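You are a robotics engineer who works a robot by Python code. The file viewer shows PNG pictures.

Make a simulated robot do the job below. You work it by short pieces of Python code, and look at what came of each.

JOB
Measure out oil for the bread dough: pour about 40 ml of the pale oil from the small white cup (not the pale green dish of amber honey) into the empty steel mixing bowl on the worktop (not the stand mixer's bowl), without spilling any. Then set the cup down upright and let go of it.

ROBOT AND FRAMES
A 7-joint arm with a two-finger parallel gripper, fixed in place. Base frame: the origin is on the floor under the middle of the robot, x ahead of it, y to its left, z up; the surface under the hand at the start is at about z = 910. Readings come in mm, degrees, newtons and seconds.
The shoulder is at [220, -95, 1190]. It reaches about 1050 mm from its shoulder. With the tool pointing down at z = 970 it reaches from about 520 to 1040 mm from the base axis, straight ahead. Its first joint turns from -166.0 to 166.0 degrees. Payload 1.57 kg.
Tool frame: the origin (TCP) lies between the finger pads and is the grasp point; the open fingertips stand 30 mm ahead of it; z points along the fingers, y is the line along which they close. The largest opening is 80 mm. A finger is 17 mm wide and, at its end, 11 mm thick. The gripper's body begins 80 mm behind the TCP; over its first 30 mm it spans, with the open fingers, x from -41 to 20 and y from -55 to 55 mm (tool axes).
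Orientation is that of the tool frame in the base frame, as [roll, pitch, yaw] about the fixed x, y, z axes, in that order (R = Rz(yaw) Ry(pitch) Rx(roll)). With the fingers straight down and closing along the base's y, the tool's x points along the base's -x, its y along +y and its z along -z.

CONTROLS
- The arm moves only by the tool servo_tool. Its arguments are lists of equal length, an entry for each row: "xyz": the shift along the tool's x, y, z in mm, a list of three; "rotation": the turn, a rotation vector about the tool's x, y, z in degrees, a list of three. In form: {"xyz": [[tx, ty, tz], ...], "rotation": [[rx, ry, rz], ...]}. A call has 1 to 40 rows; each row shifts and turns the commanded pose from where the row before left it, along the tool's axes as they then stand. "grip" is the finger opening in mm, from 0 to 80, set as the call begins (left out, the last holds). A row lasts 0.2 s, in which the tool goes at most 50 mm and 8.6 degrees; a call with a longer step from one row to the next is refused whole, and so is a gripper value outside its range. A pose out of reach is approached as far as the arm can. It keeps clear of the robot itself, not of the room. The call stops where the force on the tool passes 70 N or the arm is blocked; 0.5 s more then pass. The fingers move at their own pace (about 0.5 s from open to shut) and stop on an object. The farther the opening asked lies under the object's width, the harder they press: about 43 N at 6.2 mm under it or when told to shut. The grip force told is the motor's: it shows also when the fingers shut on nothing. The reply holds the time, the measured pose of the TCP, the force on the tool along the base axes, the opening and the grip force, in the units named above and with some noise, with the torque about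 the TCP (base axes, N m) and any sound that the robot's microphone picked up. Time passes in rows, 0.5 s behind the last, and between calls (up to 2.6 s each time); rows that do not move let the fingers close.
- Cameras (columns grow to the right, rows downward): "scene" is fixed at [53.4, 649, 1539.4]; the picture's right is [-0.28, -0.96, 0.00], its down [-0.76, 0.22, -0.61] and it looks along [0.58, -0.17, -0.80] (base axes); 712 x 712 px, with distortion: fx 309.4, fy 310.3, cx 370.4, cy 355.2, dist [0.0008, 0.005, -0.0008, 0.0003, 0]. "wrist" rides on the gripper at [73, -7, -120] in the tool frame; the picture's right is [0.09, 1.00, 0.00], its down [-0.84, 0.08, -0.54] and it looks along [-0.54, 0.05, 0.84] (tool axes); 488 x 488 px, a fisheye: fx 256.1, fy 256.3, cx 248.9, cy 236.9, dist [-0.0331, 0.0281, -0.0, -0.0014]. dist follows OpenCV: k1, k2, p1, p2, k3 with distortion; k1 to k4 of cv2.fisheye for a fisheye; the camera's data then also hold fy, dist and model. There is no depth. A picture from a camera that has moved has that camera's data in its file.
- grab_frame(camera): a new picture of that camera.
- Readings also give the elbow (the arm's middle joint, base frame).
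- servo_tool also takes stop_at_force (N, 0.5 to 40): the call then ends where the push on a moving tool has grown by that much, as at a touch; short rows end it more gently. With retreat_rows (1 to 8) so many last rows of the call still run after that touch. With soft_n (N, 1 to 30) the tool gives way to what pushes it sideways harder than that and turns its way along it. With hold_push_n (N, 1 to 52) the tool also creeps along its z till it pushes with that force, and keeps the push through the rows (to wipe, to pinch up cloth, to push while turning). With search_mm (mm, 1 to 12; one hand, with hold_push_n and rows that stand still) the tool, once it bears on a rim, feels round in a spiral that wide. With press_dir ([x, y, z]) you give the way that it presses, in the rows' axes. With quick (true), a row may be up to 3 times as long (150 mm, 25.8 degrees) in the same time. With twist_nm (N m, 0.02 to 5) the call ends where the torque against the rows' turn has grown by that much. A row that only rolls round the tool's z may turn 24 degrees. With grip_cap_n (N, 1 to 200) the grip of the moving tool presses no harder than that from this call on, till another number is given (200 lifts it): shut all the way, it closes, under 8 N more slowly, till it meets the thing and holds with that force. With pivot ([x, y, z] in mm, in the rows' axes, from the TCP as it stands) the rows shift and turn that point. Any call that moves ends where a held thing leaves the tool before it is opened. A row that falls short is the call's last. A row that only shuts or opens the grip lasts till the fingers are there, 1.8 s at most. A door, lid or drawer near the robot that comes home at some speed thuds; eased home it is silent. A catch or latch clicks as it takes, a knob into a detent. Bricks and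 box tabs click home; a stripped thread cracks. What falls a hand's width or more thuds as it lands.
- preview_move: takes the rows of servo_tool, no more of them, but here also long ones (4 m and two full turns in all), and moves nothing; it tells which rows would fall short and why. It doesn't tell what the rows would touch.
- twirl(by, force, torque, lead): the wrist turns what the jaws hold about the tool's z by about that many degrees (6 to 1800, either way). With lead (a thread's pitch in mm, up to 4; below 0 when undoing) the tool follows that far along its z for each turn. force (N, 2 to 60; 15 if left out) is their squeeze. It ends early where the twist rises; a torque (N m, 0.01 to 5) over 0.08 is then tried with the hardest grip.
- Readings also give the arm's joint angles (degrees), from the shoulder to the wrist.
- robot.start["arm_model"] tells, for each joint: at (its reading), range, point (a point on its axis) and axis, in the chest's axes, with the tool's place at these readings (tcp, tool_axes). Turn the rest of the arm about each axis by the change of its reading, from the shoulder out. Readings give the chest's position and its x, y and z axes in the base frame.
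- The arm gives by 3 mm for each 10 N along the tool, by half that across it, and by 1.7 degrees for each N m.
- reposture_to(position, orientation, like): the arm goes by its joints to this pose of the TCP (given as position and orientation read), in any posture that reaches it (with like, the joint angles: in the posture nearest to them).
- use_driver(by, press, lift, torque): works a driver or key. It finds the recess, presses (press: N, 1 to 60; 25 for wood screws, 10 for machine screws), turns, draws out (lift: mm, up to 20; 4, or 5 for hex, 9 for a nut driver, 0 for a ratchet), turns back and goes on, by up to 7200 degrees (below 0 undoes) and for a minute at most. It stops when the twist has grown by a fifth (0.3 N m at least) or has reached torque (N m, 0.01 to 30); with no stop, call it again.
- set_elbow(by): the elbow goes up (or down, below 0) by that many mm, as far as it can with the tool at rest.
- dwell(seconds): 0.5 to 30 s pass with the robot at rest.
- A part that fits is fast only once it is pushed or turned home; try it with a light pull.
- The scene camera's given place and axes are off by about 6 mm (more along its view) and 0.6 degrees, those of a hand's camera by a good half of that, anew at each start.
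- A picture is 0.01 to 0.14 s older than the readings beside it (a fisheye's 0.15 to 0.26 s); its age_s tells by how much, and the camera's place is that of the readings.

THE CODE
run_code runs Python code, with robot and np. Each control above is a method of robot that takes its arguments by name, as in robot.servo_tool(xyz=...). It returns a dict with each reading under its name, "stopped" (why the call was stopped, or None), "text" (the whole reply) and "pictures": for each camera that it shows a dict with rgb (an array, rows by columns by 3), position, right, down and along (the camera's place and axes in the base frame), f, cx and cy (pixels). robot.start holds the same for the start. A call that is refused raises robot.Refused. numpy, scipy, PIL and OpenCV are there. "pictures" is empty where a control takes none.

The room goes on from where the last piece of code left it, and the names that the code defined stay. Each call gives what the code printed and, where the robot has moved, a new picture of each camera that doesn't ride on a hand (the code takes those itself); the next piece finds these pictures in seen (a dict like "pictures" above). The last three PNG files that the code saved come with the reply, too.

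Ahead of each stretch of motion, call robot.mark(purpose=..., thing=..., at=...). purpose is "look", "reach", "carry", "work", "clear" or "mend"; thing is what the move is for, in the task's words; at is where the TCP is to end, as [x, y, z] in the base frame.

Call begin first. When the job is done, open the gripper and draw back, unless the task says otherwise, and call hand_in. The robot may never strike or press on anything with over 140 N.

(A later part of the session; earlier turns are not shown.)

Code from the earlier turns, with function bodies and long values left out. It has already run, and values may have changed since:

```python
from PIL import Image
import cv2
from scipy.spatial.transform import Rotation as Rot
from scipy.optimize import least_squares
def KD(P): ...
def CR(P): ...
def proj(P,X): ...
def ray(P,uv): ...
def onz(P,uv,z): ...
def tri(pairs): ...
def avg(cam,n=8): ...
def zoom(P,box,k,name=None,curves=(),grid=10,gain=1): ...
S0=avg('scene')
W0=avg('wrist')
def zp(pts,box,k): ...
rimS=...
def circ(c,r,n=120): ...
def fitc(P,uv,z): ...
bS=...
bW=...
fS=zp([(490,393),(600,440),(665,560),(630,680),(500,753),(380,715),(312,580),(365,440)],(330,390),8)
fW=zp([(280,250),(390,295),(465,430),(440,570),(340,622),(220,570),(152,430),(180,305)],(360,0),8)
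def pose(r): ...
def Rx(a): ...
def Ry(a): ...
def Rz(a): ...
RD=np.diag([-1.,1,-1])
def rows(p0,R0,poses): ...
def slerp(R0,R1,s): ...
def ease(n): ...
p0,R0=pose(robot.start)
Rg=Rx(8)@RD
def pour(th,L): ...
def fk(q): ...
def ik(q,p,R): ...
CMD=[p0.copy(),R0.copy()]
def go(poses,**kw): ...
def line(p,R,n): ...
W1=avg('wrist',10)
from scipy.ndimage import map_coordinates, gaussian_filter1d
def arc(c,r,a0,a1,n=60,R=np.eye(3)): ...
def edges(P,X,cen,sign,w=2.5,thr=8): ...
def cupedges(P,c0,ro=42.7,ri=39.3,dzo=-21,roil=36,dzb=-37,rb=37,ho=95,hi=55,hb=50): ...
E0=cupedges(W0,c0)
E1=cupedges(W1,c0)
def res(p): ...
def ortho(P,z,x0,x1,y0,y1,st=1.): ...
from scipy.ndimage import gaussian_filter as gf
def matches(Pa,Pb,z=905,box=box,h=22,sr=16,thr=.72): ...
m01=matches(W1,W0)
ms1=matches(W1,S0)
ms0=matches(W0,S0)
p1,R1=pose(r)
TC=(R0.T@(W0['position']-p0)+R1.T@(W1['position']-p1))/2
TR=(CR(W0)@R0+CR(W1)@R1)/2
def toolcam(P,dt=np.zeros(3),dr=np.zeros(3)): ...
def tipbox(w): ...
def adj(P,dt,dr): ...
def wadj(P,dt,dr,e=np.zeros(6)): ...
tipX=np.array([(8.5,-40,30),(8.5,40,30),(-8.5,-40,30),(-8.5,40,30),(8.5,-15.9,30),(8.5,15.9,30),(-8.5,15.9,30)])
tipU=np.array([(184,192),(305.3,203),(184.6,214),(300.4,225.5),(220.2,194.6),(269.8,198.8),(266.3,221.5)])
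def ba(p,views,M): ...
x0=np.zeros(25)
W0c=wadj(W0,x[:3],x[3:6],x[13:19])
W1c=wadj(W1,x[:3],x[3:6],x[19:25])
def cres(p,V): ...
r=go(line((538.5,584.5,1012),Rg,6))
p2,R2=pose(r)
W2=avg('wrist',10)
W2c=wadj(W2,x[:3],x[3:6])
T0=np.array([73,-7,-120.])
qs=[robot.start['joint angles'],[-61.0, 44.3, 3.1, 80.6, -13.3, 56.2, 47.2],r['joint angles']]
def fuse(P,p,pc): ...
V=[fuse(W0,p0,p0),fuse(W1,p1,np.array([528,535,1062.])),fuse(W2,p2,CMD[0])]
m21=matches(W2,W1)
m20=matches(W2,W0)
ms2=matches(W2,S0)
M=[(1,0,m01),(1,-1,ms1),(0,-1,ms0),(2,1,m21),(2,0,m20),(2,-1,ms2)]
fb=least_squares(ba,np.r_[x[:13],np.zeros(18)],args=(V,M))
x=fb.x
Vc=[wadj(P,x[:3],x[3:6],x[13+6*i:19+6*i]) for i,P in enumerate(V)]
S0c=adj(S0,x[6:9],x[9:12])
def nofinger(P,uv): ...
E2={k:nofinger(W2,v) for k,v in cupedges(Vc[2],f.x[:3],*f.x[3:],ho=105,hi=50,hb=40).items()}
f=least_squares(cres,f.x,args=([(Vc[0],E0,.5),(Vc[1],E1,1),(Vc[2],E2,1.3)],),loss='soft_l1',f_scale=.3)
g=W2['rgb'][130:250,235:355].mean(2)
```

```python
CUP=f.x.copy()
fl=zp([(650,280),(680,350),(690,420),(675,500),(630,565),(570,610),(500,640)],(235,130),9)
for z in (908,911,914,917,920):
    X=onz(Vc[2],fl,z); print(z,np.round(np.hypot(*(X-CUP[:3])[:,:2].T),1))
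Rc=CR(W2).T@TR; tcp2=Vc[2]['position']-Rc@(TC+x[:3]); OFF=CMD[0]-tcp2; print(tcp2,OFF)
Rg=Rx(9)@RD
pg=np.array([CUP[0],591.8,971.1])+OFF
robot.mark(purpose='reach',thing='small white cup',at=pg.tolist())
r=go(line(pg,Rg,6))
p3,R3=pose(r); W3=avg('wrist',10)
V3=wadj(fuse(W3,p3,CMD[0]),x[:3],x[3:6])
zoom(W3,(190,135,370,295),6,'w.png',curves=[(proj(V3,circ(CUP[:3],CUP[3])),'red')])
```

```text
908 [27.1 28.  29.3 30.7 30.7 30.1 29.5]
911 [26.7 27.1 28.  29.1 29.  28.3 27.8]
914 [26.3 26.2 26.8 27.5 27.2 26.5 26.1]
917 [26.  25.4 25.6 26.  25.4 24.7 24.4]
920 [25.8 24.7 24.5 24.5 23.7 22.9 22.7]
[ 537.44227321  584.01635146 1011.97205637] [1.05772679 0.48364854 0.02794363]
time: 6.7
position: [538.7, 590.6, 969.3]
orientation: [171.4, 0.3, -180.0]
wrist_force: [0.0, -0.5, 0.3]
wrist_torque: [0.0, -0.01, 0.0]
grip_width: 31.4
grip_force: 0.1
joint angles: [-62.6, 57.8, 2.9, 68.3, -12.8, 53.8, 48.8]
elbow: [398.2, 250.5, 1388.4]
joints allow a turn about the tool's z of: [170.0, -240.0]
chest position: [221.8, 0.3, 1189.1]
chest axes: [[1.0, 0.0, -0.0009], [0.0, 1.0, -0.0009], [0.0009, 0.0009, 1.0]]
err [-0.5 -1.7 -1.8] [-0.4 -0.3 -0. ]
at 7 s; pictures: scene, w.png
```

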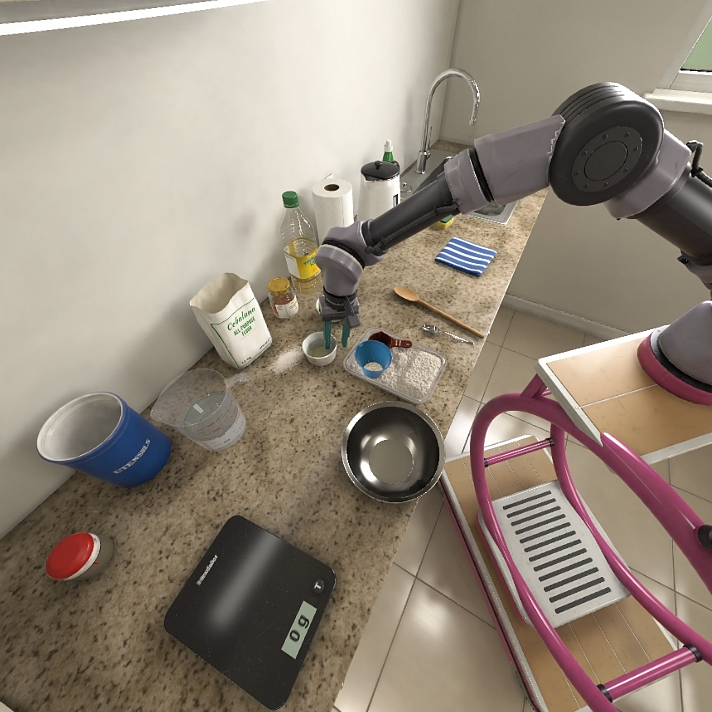

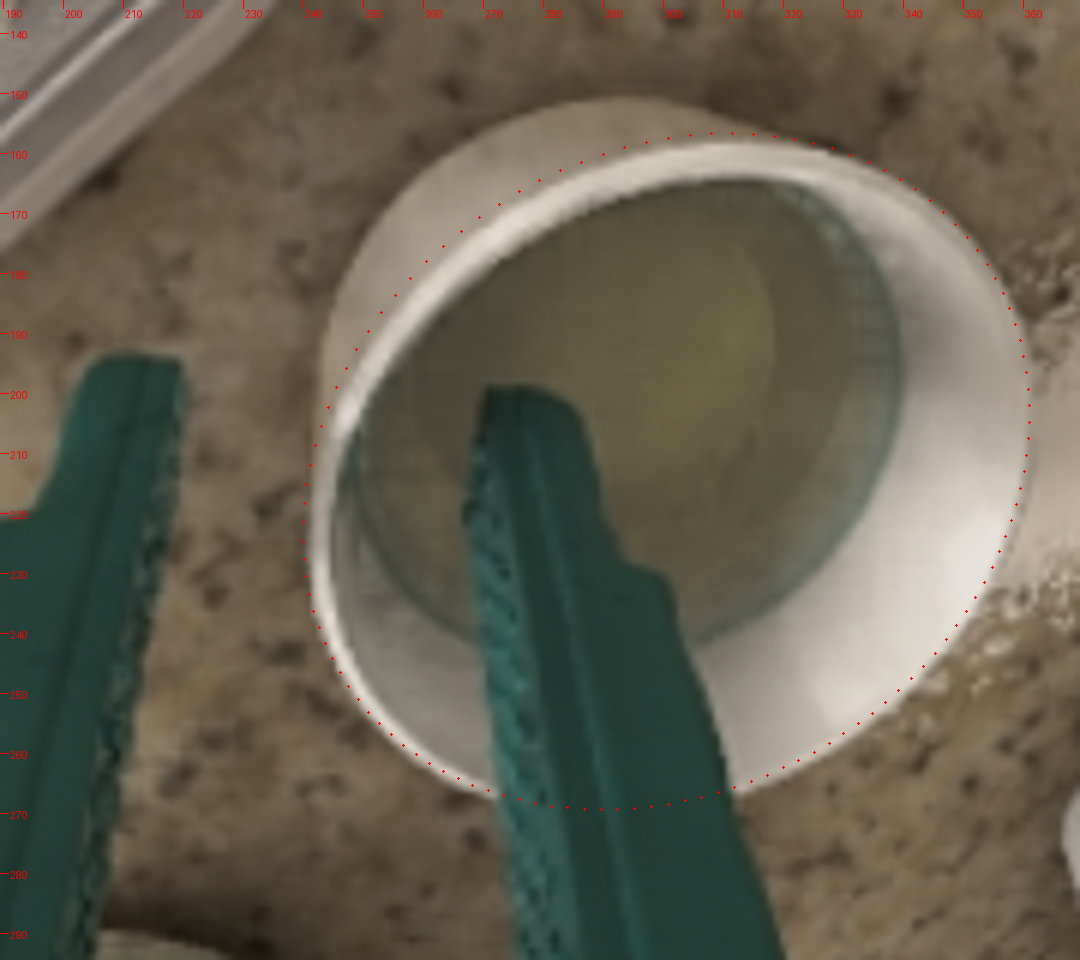

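```python
V=V[:3]+[fuse(W3,p3,CMD[0])]
M=M[:6]+[(3,2,matches(W3,W2)),(3,1,matches(W3,W1)),(3,0,matches(W3,W0))]
fb=least_squares(ba,np.r_[x[:31],np.zeros(6)],args=(V,M)); print(np.round(fb.x,2),fb.cost)
x=fb.x; Vc=[wadj(P,x[:3],x[3:6],x[13+6*i:19+6*i]) for i,P in enumerate(V)];S0c=adj(S0,x[6:9],x[9:12])
E3={k:nofinger(W3,v) for k,v in cupedges(Vc[3],CUP[:3],*CUP[3:],ho=105,hi=45,hb=40).items()}
E2={k:nofinger(W2,v) for k,v in cupedges(Vc[2],CUP[:3],*CUP[3:],ho=105,hi=35,hb=40).items()}
f=least_squares(cres,CUP,args=([(Vc[0],E0,.5),(Vc[1],E1,1),(Vc[2],E2,1.3),(Vc[3],E3,1.6)],),loss='soft_l1',f_scale=.3); print(np.round(f.x,2),np.std(f.fun))
CUP=f.x.copy()
Rc=CR(W3).T@TR; tcp3=Vc[3]['position']-Rc@(TC+x[:3]); print(tcp3,'cup in tool',Rc.T@(CUP[:3]-tcp3),'wall',Rc.T@(CUP[:3]-[0,39.7,0]-tcp3))
zoom(W3,(230,140,370,280),8,'w.png',curves=[(v,'red') for v in E3.values()]+[(proj(Vc[3],circ(f.x[:3],f.x[3])),'blue'),(proj(Vc[3],circ(f.x[:3]-[0,0,41],26.3,50)),'yellow')])
g=W3['rgb'][140:280,230:370].mean(2)
Image.fromarray(np.clip((gf(g,.7)-68)*8,0,255).astype(np.uint8)).resize((1120,1120),Image.BICUBIC).save('g.png')
```

```text
[  1.34   5.25   0.1   -0.05  -0.29  -0.39  -4.93   1.52   0.58  -0.06   0.18  -0.33 905.56   0.27   0.59   0.81   0.01  -0.07  -0.04   0.51   0.48
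  -1.31   0.03   0.07   0.05  -0.04  -0.84   0.83  -0.04  -0.03   0.02  -0.66  -0.26  -0.26   0.01  -0.01  -0.03] 54.504227418677644
[538.55 634.2  955.9   41.94  38.57 -20.63  35.22 -38.25  35.6 ] 0.4001590040750213
[538.43648957 591.70420313 970.01033987] cup in tool [-0.02338341 39.91235525 20.30417372] wall [-0.07349753  0.65754171 14.3722649 ]
at 7 s; pictures: w.png, g.png
```

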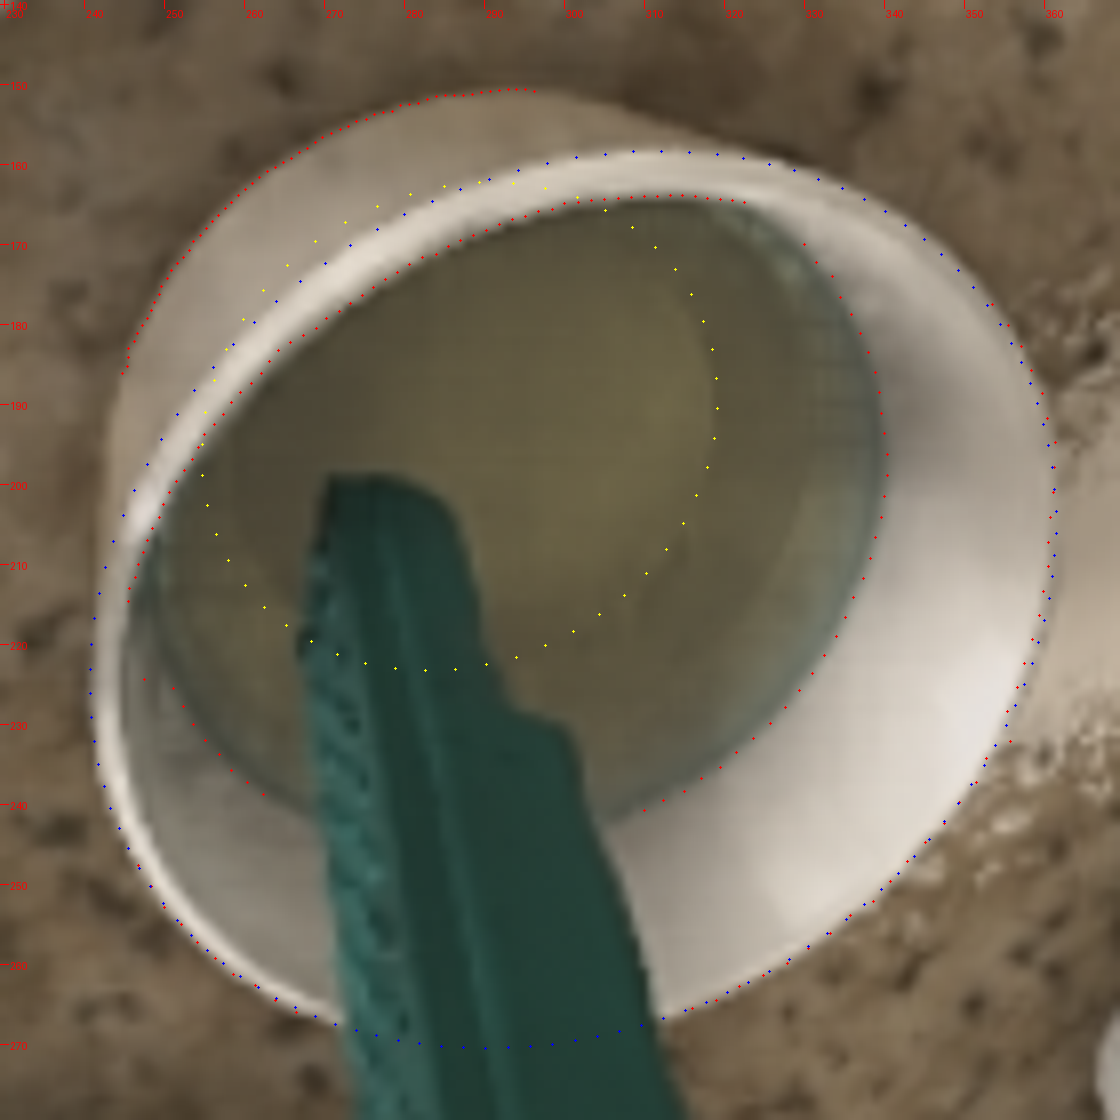

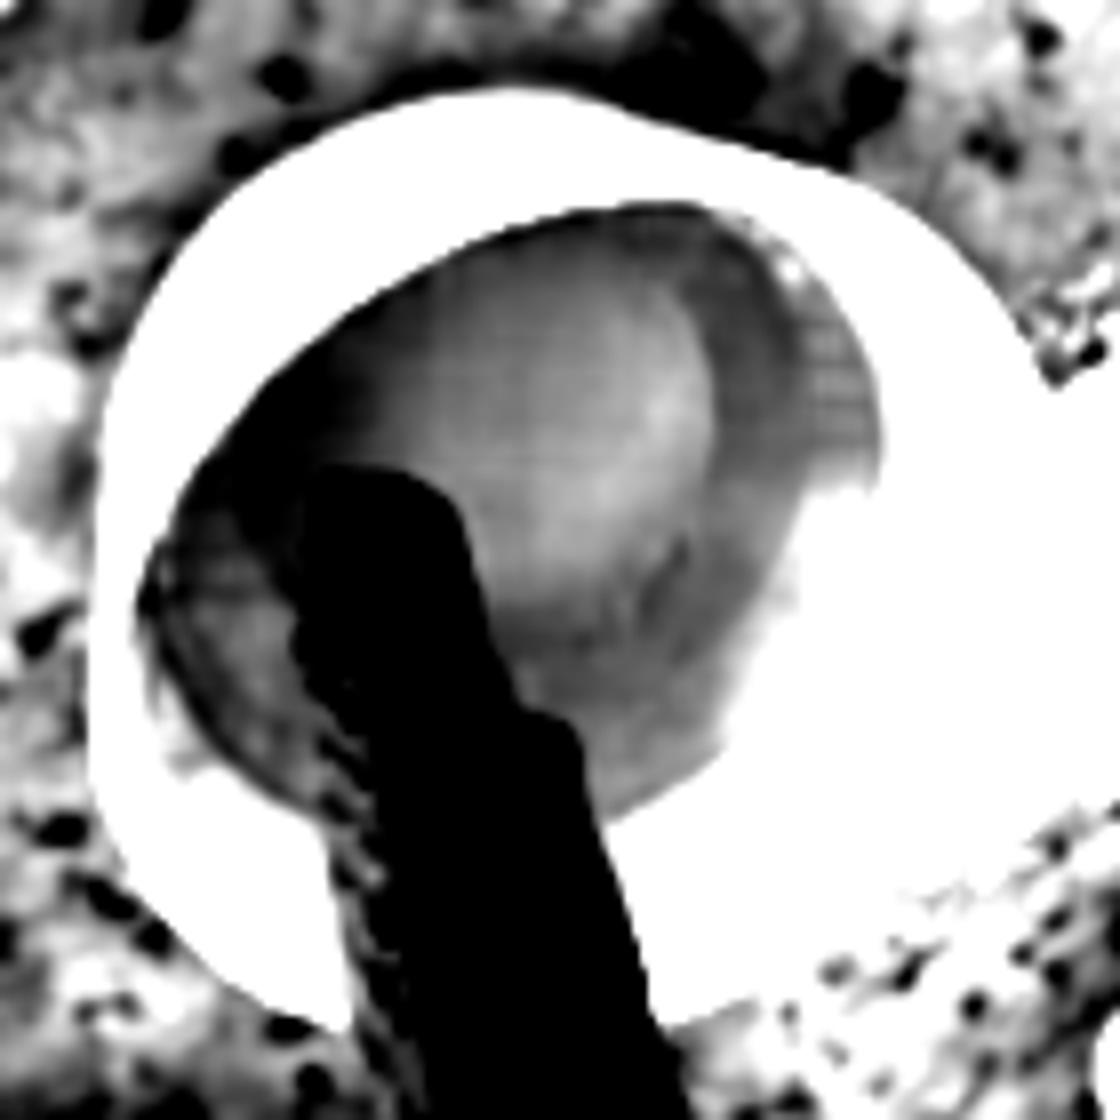

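```python
r=go([(CMD[0],CMD[1])]*3,grip=0)
p4,R4=pose(r); W4=avg('wrist',10)
TW=lambda P: toolcam(P,x[:3],x[3:6])
ct=Rc.T@(CUP[:3]-tcp3); Rt=Rc.T.copy()   # cup frame in tool
zoom(W4,(215,130,375,290),7,'w.png',curves=[(proj(TW(W4),arc(ct,CUP[3],0,360,100,Rt)),'red')])
```

```text
time: 8.1
position: [539.0, 590.5, 969.4]
orientation: [171.0, 0.4, 179.9]
wrist_force: [0.0, -0.3, 0.7]
mean force: [0.06, -0.01, 0.55]
wrist_torque: [0.04, -0.08, -0.04]
grip_width: 3.2
grip_force: 43.4
joint angles: [-62.5, 57.5, 3.0, 68.9, -12.5, 52.7, 49.1]
elbow: [397.1, 247.0, 1383.8]
joints allow a turn about the tool's z of: [170.0, -240.0]
chest position: [221.8, 0.3, 1189.1]
chest axes: [[1.0, 0.0, -0.0009], [0.0, 1.0, -0.0009], [0.0009, 0.0009, 1.0]]
err [-0.2 -1.8 -1.7] [-0.  -0.4 -0.1]
at 9 s; pictures: scene, w.png
```

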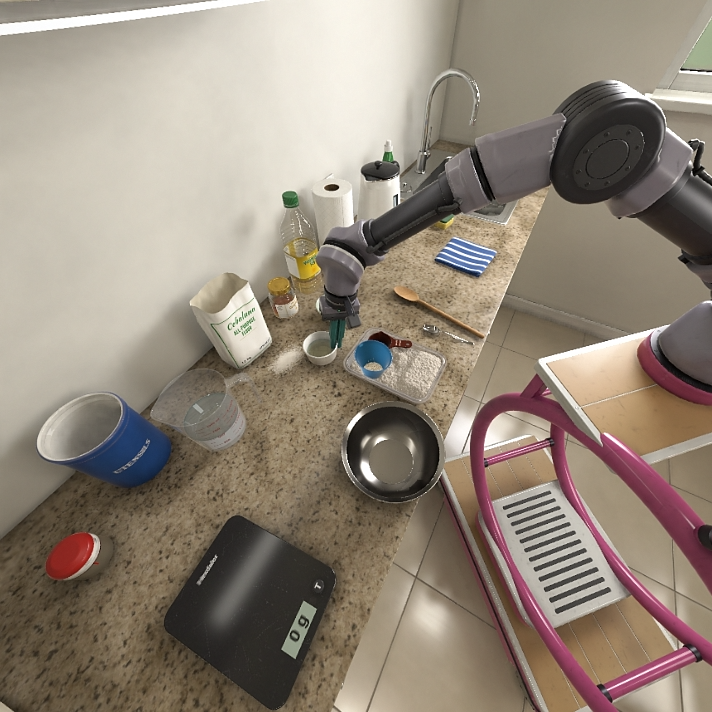

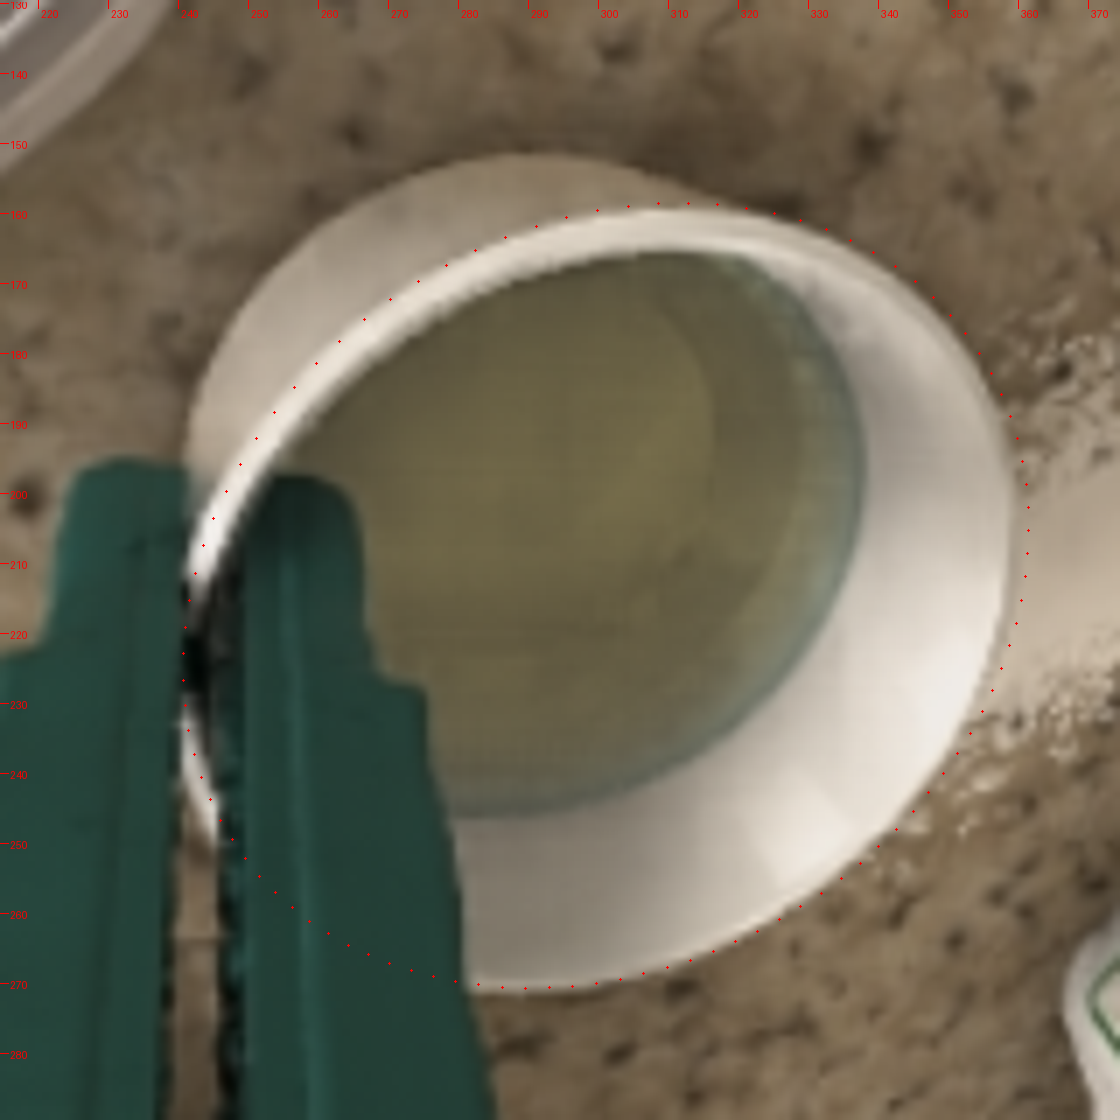

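```python
def bez(pts,n,R1=None):
    from math import comb
    pts=[CMD[0]]+[np.array(p,float) for p in pts]; k=len(pts)-1; R1=CMD[1] if R1 is None else R1
    return [(sum(comb(k,i)*s**i*(1-s)**(k-i)*p for i,p in enumerate(pts)),slerp(CMD[1],R1,s)) for s in ease(n)]
robot.mark(purpose='carry',thing='small white cup',at=[215,507,1060])
r=go(bez([pg+[0,0,55],pg+[-20,0,95]],9))
p5,R5=pose(r); W5=avg('wrist',10)
zoom(W5,(215,130,375,290),7,'w.png',curves=[(proj(TW(W4),arc(ct,CUP[3],0,360,100,Rt)),'red')])
```

```text
time: 10.8
position: [519.7, 591.6, 1065.2]
orientation: [171.2, 0.3, 179.9]
wrist_force: [0.8, -0.3, -2.5]
wrist_torque: [-0.06, -0.01, -0.01]
grip_width: 3.2
grip_force: 43.2
joint angles: [-64.3, 49.7, 2.2, 69.2, -14.7, 61.9, 47.9]
elbow: [372.2, 227.4, 1441.4]
joints allow a turn about the tool's z of: [200.0, -240.0]
chest position: [221.8, 0.3, 1189.1]
chest axes: [[1.0, 0.0, -0.0009], [0.0, 1.0, -0.001], [0.0009, 0.001, 1.0]]
err [ 0.5 -0.7 -0.9] [-0.2 -0.3 -0.1]
at 11 s; pictures: scene, w.png
```

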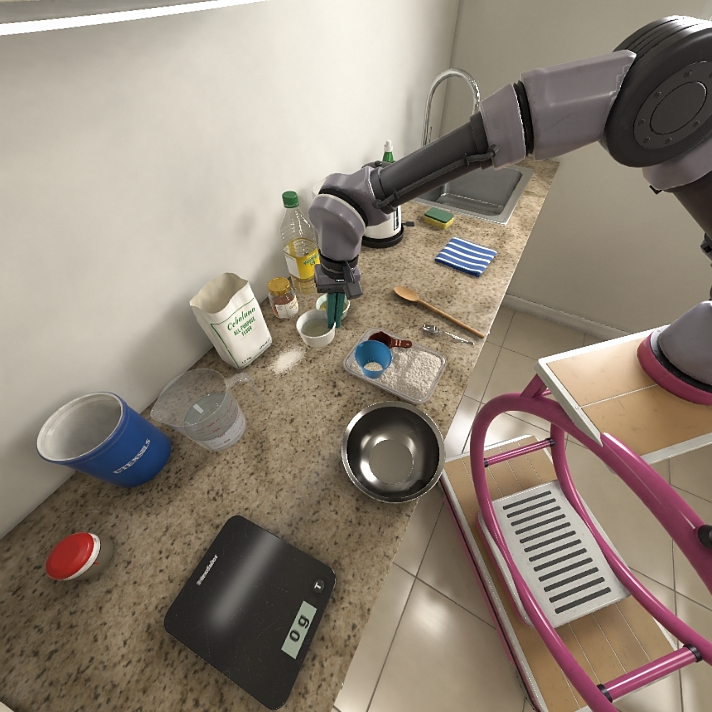

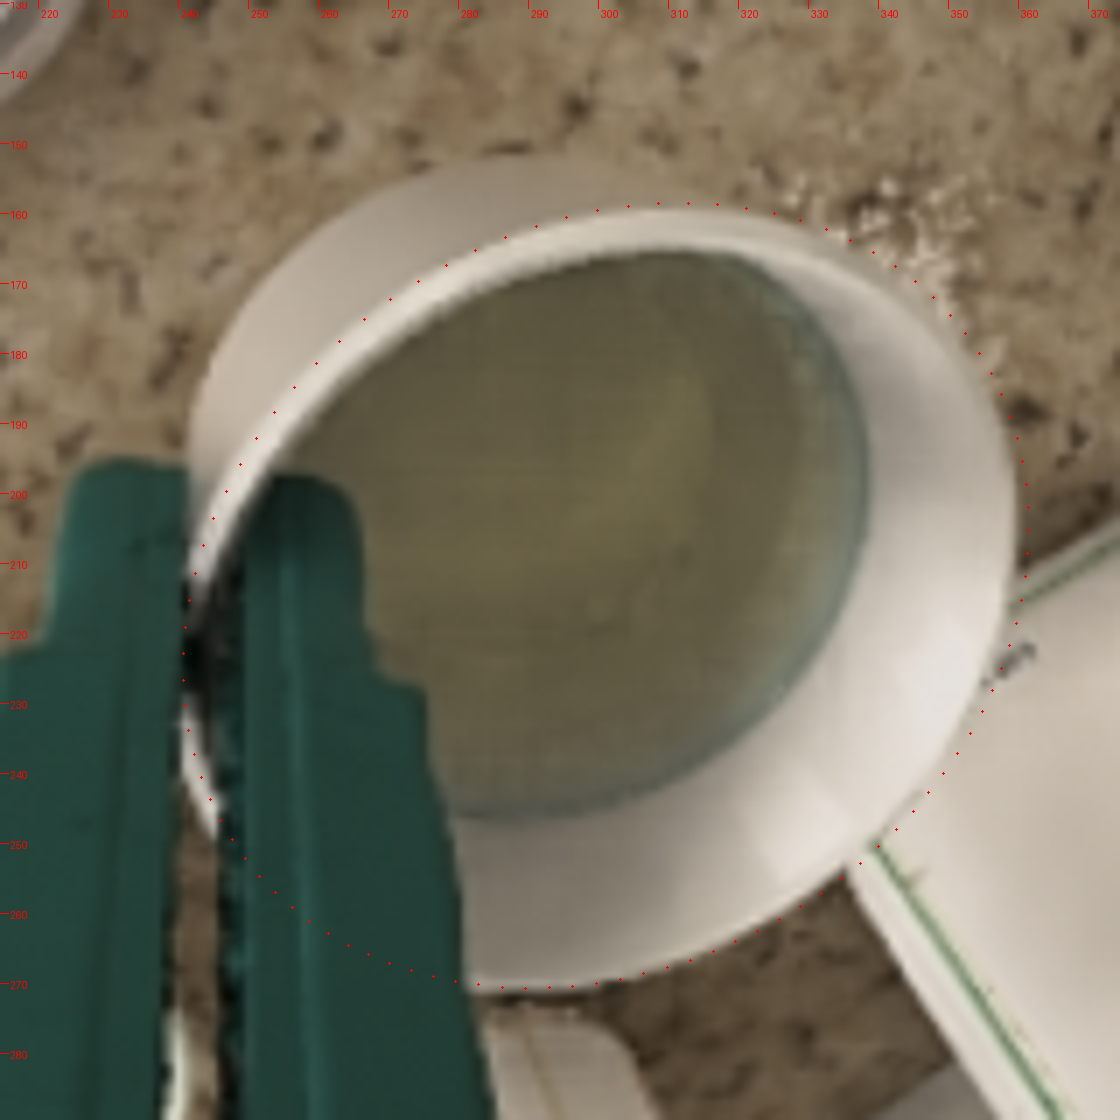

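```python
def onplane(P,uv,c,n):
    d=ray(P,uv); t=((c-P['position'])@n)/(d@n); return P['position']+d*t[:,None]
def cup_edges_tool(W,ct,Rt,rng=(-75,115)):
    P=TW(W); v=Rt.T@(ct-P['position']); az=np.degrees(np.arctan2(v[1],v[0])); up=Rt[:,2]
    E={'ro':edges(P,arc(ct,CUP[3],az+rng[0],az+rng[1],90,Rt),ct,-1,3),
       'ri':edges(P,arc(ct,CUP[4],az+180-45,az+180+30,40,Rt),ct,1,3),
       'bot':edges(P,arc(ct+CUP[7]*up,CUP[8],az+180-50,az+180+45,40,Rt),ct+CUP[7]*up,-1,3)}
    return {k:nofinger(W,v) for k,v in E.items()}
def fitpose(W,ct,Rt,**kw):
    P=TW(W); E=cup_edges_tool(W,ct,Rt,**kw)
    def rs(p):
        c=ct+p[:3]; R=Rt@Rot.from_rotvec([p[3],p[4],0],degrees=True).as_matrix(); out=[p/3*.3]
        for k,dz,rr in (('ro',0,CUP[3]),('ri',0,CUP[4]),('bot',CUP[7],CUP[8])):
            if len(E[k]): cc=c+dz*R[:,2]; out.append(np.linalg.norm(onplane(P,E[k],cc,R[:,2])-cc,axis=1)-rr)
        return np.concatenate(out)
    g=least_squares(rs,np.zeros(5),loss='soft_l1',f_scale=.2); print('pose change',np.round(g.x,2),round(np.median(abs(g.fun)),3))
    return ct+g.x[:3],Rt@Rot.from_rotvec([g.x[3],g.x[4],0],degrees=True).as_matrix(),E
_=fitpose(W3,ct,Rt)
ct4,Rt4,E4=fitpose(W4,ct,Rt); ct5,Rt5,E5=fitpose(W5,ct4,Rt4)
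print('axis in base',R4@Rt4[:,2],R5@Rt5[:,2],ct5)
def profile(D=42.5,rc=6.,bulge=0.):
    z=np.linspace(-D,0,200); sl=(CUP[4]-CUP[6])/-CUP[5]
    r_=CUP[4]+sl*z-bulge*z*(z-CUP[5])/400
    h=np.clip(z+D,0,rc); return z,r_-(rc-np.sqrt(rc**2-(rc-h)**2))
def vol(prof,th,h0):
    # oil below plane z=h0+x*tan(th), cup frame
    z,r_=prof; t=np.tan(np.radians(max(th,1e-3))); a=np.clip((z-h0)/t/r_,-1,1)
    A=r_**2*(np.arccos(a)-a*np.sqrt(1-a*a)); return np.sum((A[1:]+A[:-1])/2*np.diff(z))/1000
def cap(prof,th,zl=1.0): return vol(prof,th,zl-(CUP[4]+.6)*np.tan(np.radians(th)))
for pr in ((41,6,0),(43,6,0),(45,8,0),(43,5,.8)):
    pf=profile(*pr); V0=vol(pf,1,CUP[5]); print(pr,round(V0,1),[(t,round(float(V0-cap(pf,t)),1)) for t in (26,28,30,33,36,39,41,42,43,44,45,47,50)])
```

```text
pose change [ 0.21  0.12 -0.27 -0.23  0.06] 0.209
pose change [-0.59 -1.28 -0.51 -0.65  0.51] 0.156
pose change [-0.18 -0.24  0.47  0.44 -0.16] 0.21
axis in base [0.00461499 0.0041891  1.00001447] [0.00349056 0.00008068 1.00002784] [-0.79182822 38.39014646 20.25939927]
(41, 6, 0) 70.7 [(26, -12.7), (28, -6.3), (30, 0.1), (33, 9.5), (36, 18.2), (39, 25.9), (41, 30.6), (42, 32.7), (43, 34.8), (44, 36.8), (45, 38.7), (47, 42.3), (50, 47.1)]
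(43, 6, 0) 77.0 [(26, -12.7), (28, -6.3), (30, 0.1), (33, 9.8), (36, 19.1), (39, 27.4), (41, 32.5), (42, 34.9), (43, 37.1), (44, 39.3), (45, 41.4), (47, 45.3), (50, 50.7)]
(45, 8, 0) 82.2 [(26, -12.7), (28, -6.3), (30, 0.1), (33, 9.9), (36, 19.4), (39, 28.3), (41, 33.7), (42, 36.2), (43, 38.7), (44, 41.1), (45, 43.3), (47, 47.6), (50, 53.4)]
(43, 5, 0.8) 74.0 [(26, -13.2), (28, -7.0), (30, -0.7), (33, 8.7), (36, 17.7), (39, 25.9), (41, 30.9), (42, 33.2), (43, 35.4), (44, 37.6), (45, 39.6), (47, 43.5), (50, 48.7)]
at 11 s; pictures: none, as the robot has not moved
```

```python
cb=Rg@ct5   # rim centre from TCP, base axes, upright
lipv=cb+np.array([CUP[4]+1.5,0,0])
def pourpose(th,L): return (np.array(L,float)-Ry(th)@lipv,Ry(th)@Rg)
def sm(t): t=np.clip(t,0,1); return t*t*(3-2*t)
L0=CMD[0]+lipv; L1=np.array([258,550,992.])
path=[]
for i in range(1,24):
    a=sm(i/17); b=sm((i-13)/10)
    L=L0+np.r_[a*(L1-L0)[:2],b*(L1-L0)[2]]; path.append(pourpose(24*b,L))
def clear(path):
    rim=np.vstack([circ((240,550,983),97),circ((240,550,982),87),circ((240,550,960),80),circ((240,550,940),72),circ((452.5,522.7,981),42)]); m=[]
    cup=np.vstack([arc(ct5+dz*Rt5[:,2],rr,0,360,60,Rt5) for dz,rr in ((0,42),(-20,39),(-39,36),(-51,31))]+[np.array([(a,b,c) for a in(-9,9) for b in (-20,20) for c in (30,0,-30)]+[(a,b,c) for a in(-41,20) for b in (-55,55) for c in (-80,-110)])])
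    for p,R in path: m.append(np.linalg.norm((p+cup@R.T)[:,None]-rim[None],axis=2).min())
    return np.round(m)
cl=clear(path); print(L0,cl); assert cl.min()>10
robot.mark(purpose='carry',thing='small white cup',at=path[-1][0].tolist())
r=go(path)
d=robot.dwell(seconds=4); print(d['text']); F24=d['mean force']
p6,R6=pose(d); W6=avg('wrist',10); V6=wadj(fuse(W6,p6,CMD[0]),x[:3],x[3:6])
zoom(W6,(0,0,488,488),2,'a.png',grid=40,curves=[(proj(V6,circ((240,550,983),96.5)),'red'),(proj(V6,circ((240,550,907),45.3)),'red')])
zoom(W6,(215,130,375,290),7,'w.png',curves=[(proj(TW(W4),arc(ct5,CUP[3],0,360,100,Rt5)),'red')])
```

```text
[ 560.10491403  633.37041688 1052.1235132 ] [58. 52. 44. 35. 29. 26. 27. 28. 18. 18. 18. 22. 38. 52. 45. 35. 28. 25. 23. 21. 21. 20. 19.]
time: 15.9
position: [226.0, 508.1, 1020.8]
orientation: [171.3, -24.0, 179.8]
wrist_force: [0.3, -0.5, -1.8]
wrist_torque: [-0.07, -0.02, 0.03]
grip_width: 3.2
grip_force: 42.6
joint angles: [-64.9, 40.9, 21.3, 102.7, 9.4, 40.3, 56.3]
elbow: [337.7, 195.3, 1494.4]
joints allow a turn about the tool's z of: [160.0, -280.0]
chest position: [221.7, 0.1, 1189.2]
chest axes: [[1.0, 0.0, -0.0008], [0.0, 1.0, -0.0008], [0.0008, 0.0008, 1.0]]
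err [-0.4 -0.8 -0.6] [-0.27  0.   -0.08]
time: 20.1
position: [226.0, 508.1, 1020.8]
orientation: [171.4, -24.0, 179.9]
wrist_force: [-0.4, 1.4, -2.0]
mean force: [0.11, 0.03, -1.98]
wrist_torque: [-0.07, -0.02, -0.01]
grip_width: 3.2
grip_force: 43.4
joint angles: [-64.9, 40.9, 21.2, 102.7, 9.4, 40.3, 56.3]
elbow: [337.7, 195.3, 1494.4]
chest position: [221.7, 0.1, 1189.2]
chest axes: [[1.0, 0.0, -0.0007], [0.0, 1.0, -0.0008], [0.0007, 0.0008, 1.0]]
at 20 s; pictures: scene, a.png, w.png
```

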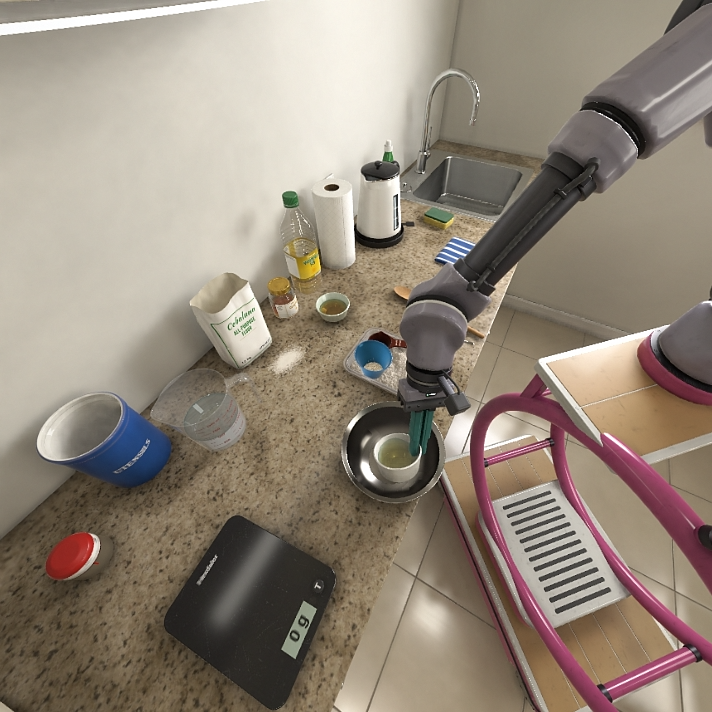

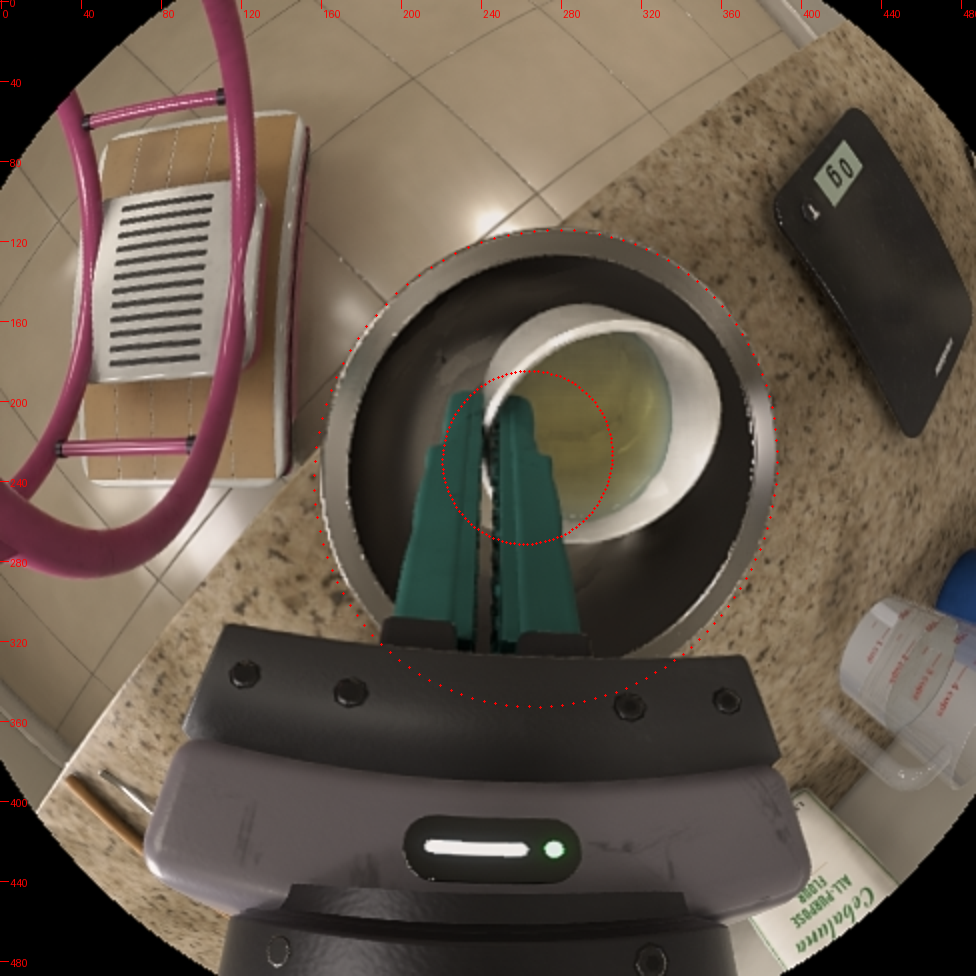

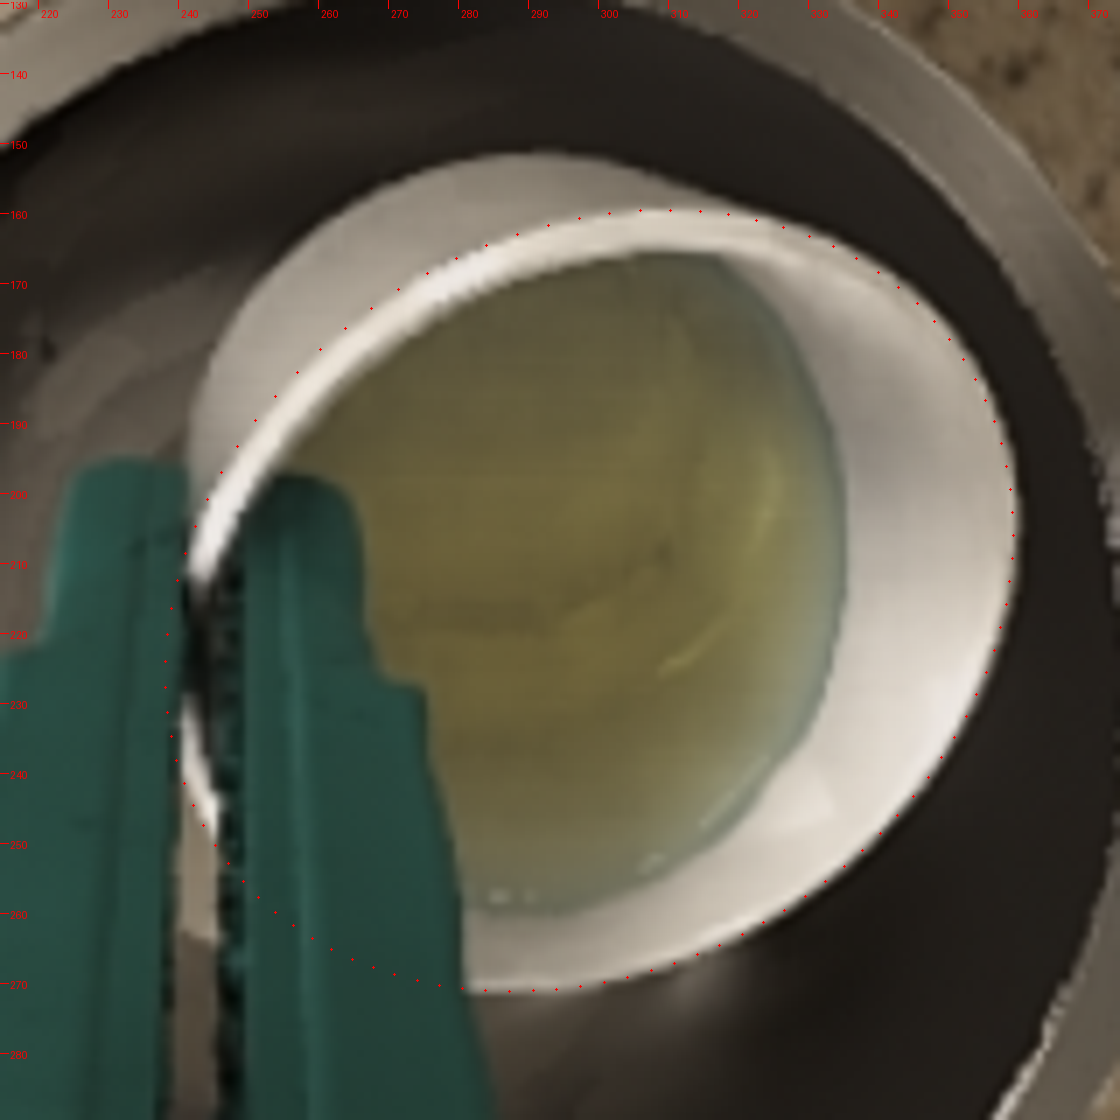

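```python
d=robot.dwell(seconds=25); print(d['mean force'],d['position'],d['orientation']); F24b=d['mean force']
W6=avg('wrist',10)
ct6,Rt6,E6=fitpose(W6,ct5,Rt5,rng=(-60,130))
def oil_edge(W,cen,angs,rmax=70):
    g=W['rgb']@[.299,.587,.114]; out=[]; s=np.arange(8,rmax,.1)
    for a in np.radians(angs):
        q=np.array(cen)+s[:,None]*[np.cos(a),np.sin(a)]; v=map_coordinates(g,[q[:,1],q[:,0]],order=1); dv=gaussian_filter1d(v,6,order=1)/.1
        idx=[i for i in range(1,len(s)-1) if dv[i]>9 and dv[i]>=dv[i-1] and dv[i]>dv[i+1]]
        if idx: out.append(q[idx[0]])
    return nofinger(W,np.array(out))
def wallpts(W,R,ct,Rt,uv,h0):
    n=R.T@[0,0,1]; X=(onplane(TW(W),uv,ct+h0*Rt[:,2],n)-ct)@Rt
    return np.c_[np.degrees(np.arctan2(X[:,1],X[:,0])),np.hypot(X[:,0],X[:,1]),X[:,2]]
o6=oil_edge(W6,(295,215),np.arange(-58,110,6)); o5=oil_edge(W5,(295,210),np.arange(-52,115,8))
print('axis',R6@Rt6[:,2],np.degrees(np.arccos((R6@Rt6[:,2])[2])))
print(np.round(wallpts(W5,R5,ct6,Rt6,o5,-20.6),1).T)
print(np.round(wallpts(W6,R6,ct6,Rt6,o6,-21.2),1).T)
zoom(W6,(215,130,375,290),7,'w.png',curves=[(proj(TW(W4),arc(ct6,CUP[3],0,360,100,Rt6)),'blue'),(o6,'red')]+[(v,'red') for v in E6.values()])
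```

```text
[-0.03, 0.05, -1.8] [226.0, 508.1, 1020.8] [171.4, -24.0, 179.9]
pose change [ 0.34  0.34 -0.36 -0.54  0.04] 0.154
axis [0.41527894 0.01220914 0.90964941] 24.54305239397308
[[148.  138.5 128.9 119.4 110.  101.   92.4  84.3  76.6  69.3  62.4  55.7  49.3  43.   36.8  30.6  17.8  11.1  -3.4]
 [ 35.2  35.2  35.3  35.6  35.7  35.7  36.   36.1  36.5  36.5  36.5  36.5  36.4  36.2  36.3  36.1  36.   35.4  34.9]
 [-20.5 -20.5 -20.4 -20.4 -20.3 -20.3 -20.3 -20.2 -20.2 -20.2 -20.2 -20.2 -20.2 -20.3 -20.3 -20.3 -20.4 -20.4 -20.5]]
[[138.4 131.5 124.8 118.4 112.4 106.6 101.1  95.7  90.6  85.6  80.8  76.   71.3  66.6  61.8  57.   52.   47.1  42.1  37.   31.6  26.2  20.6  14.8
    9.    3.   -3. ]
 [ 33.5  33.8  33.8  33.7  34.1  34.2  34.4  34.2  34.4  34.7  34.9  35.1  35.3  35.5  35.6  35.6  34.9  35.1  35.6  35.7  35.4  35.5  35.6  35.6
   35.8  36.   35.9]
 [-32.4 -31.1 -29.7 -28.2 -26.8 -25.3 -23.8 -22.3 -20.9 -19.6 -18.2 -16.9 -15.6 -14.4 -13.1 -12.  -11.1 -10.   -8.9  -7.9  -7.2  -6.5  -5.8  -5.4
   -5.   -4.8  -4.9]]
at 45 s; pictures: scene, w.png
```

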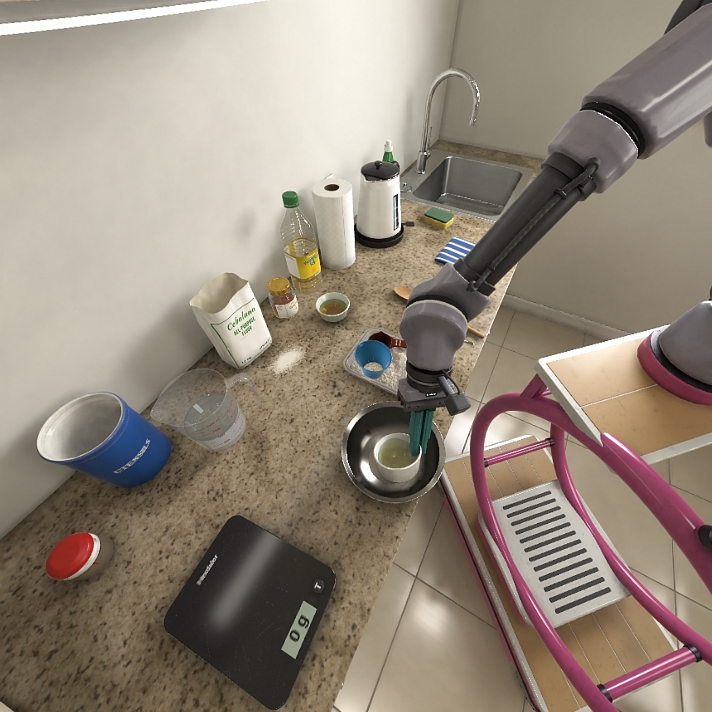

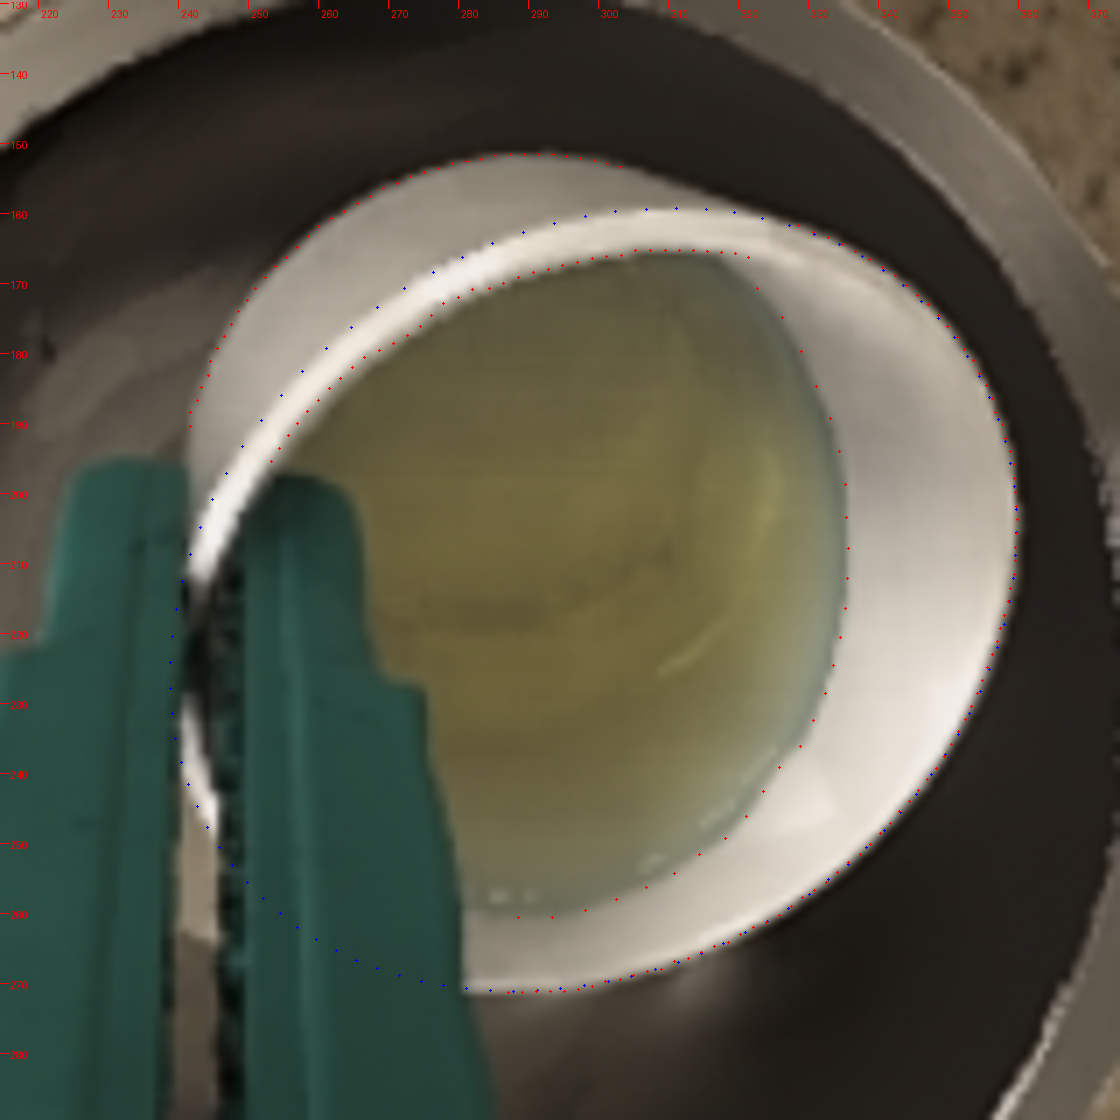

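```python
S6=avg('scene',10); S6c=adj(S6,x[6:9],x[9:12])
def wallhit(P,uv,c,R,pf):
    d=ray(P,uv)@R; o=(P['position']-c)@R; out=[]
    zz,rr=pf
    for di in d:
        t=(zz-o[2])/di[2]; X=o+t[:,None]*di; e=np.hypot(X[:,0],X[:,1])-rr
        i=np.where(e>0)[0]; out.append(X[i.max()] if len(i) else X[0])
    return np.array(out)
pf=profile(43,6,0)
for W,R,o in ((W5,R5,o5),(W6,R6,o6)):
    X=wallhit(TW(W),o,ct6,Rt6,pf); n=Rt6.T@R.T@[0,0,1]
    print('free plane',np.round(np.linalg.lstsq(np.c_[X[:,:2],np.ones(len(X))],X[:,2],rcond=None)[0],3),'expected',np.round(-n[:2]/n[2],3)); print(np.round(X@n/n[2],1))
def surf(pf,n,h0):
    out=[]
    for a in np.radians(np.arange(0,360,5)):
        X=np.c_[pf[1]*np.cos(a),pf[1]*np.sin(a),pf[0]]; X=np.vstack([np.linspace([0,0,pf[0][0]],X[0],40),X]); e=X@n/n[2]-h0; i=np.where(e<0)[0]
        if len(i): out.append(X[i.max()]); 
        if len(i) and i.min()>0: out.append(X[i.min()])
    return np.array(out)
n6=Rt6.T@R6.T@[0,0,1]; cB=p6+R6@ct6; RB=R6@Rt6
zoom(S6,(365,425,430,490),16,'s.png',curves=[(proj(S6c,arc(cB,CUP[3],0,360,60,RB)),'blue'),(proj(S6c,cB+surf(pf,n6,-21.2)@RB.T),'red')])
zoom(W6,(215,130,375,290),7,'w.png',curves=[(proj(TW(W6),ct6+surf(pf,n6,-21.2)@Rt6.T),'red'),(proj(TW(W6),ct6+surf(pf,n6,-23.5)@Rt6.T),'blue')])
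Image.fromarray(np.hstack([np.array(zoom(P,(280,320,460,510),5)) for P in (S0,S6)])).save('s2.png')
```

```text
free plane [  0.022   0.056 -21.366] expected [0.004 0.009]
[-20.8 -20.9 -20.5 -20.1 -20.1 -20.2 -19.8 -19.8 -19.4 -19.6 -19.6 -19.6 -19.6 -19.8 -19.8 -20.  -19.9 -20.5 -21.1]
free plane [  0.409   0.016 -22.15 ] expected [0.457 0.012]
[-20.5 -20.2 -21.4 -21.9 -21.5 -21.7 -21.9 -22.4 -22.6 -22.4 -22.2 -22.2 -22.2 -22.2 -22.4 -22.5 -23.5 -23.5 -23.2 -23.4 -23.7 -23.6 -23.9 -23.9
 -23.9 -23.9 -24.1]
at 45 s; pictures: s.png, w.png, s2.png
```

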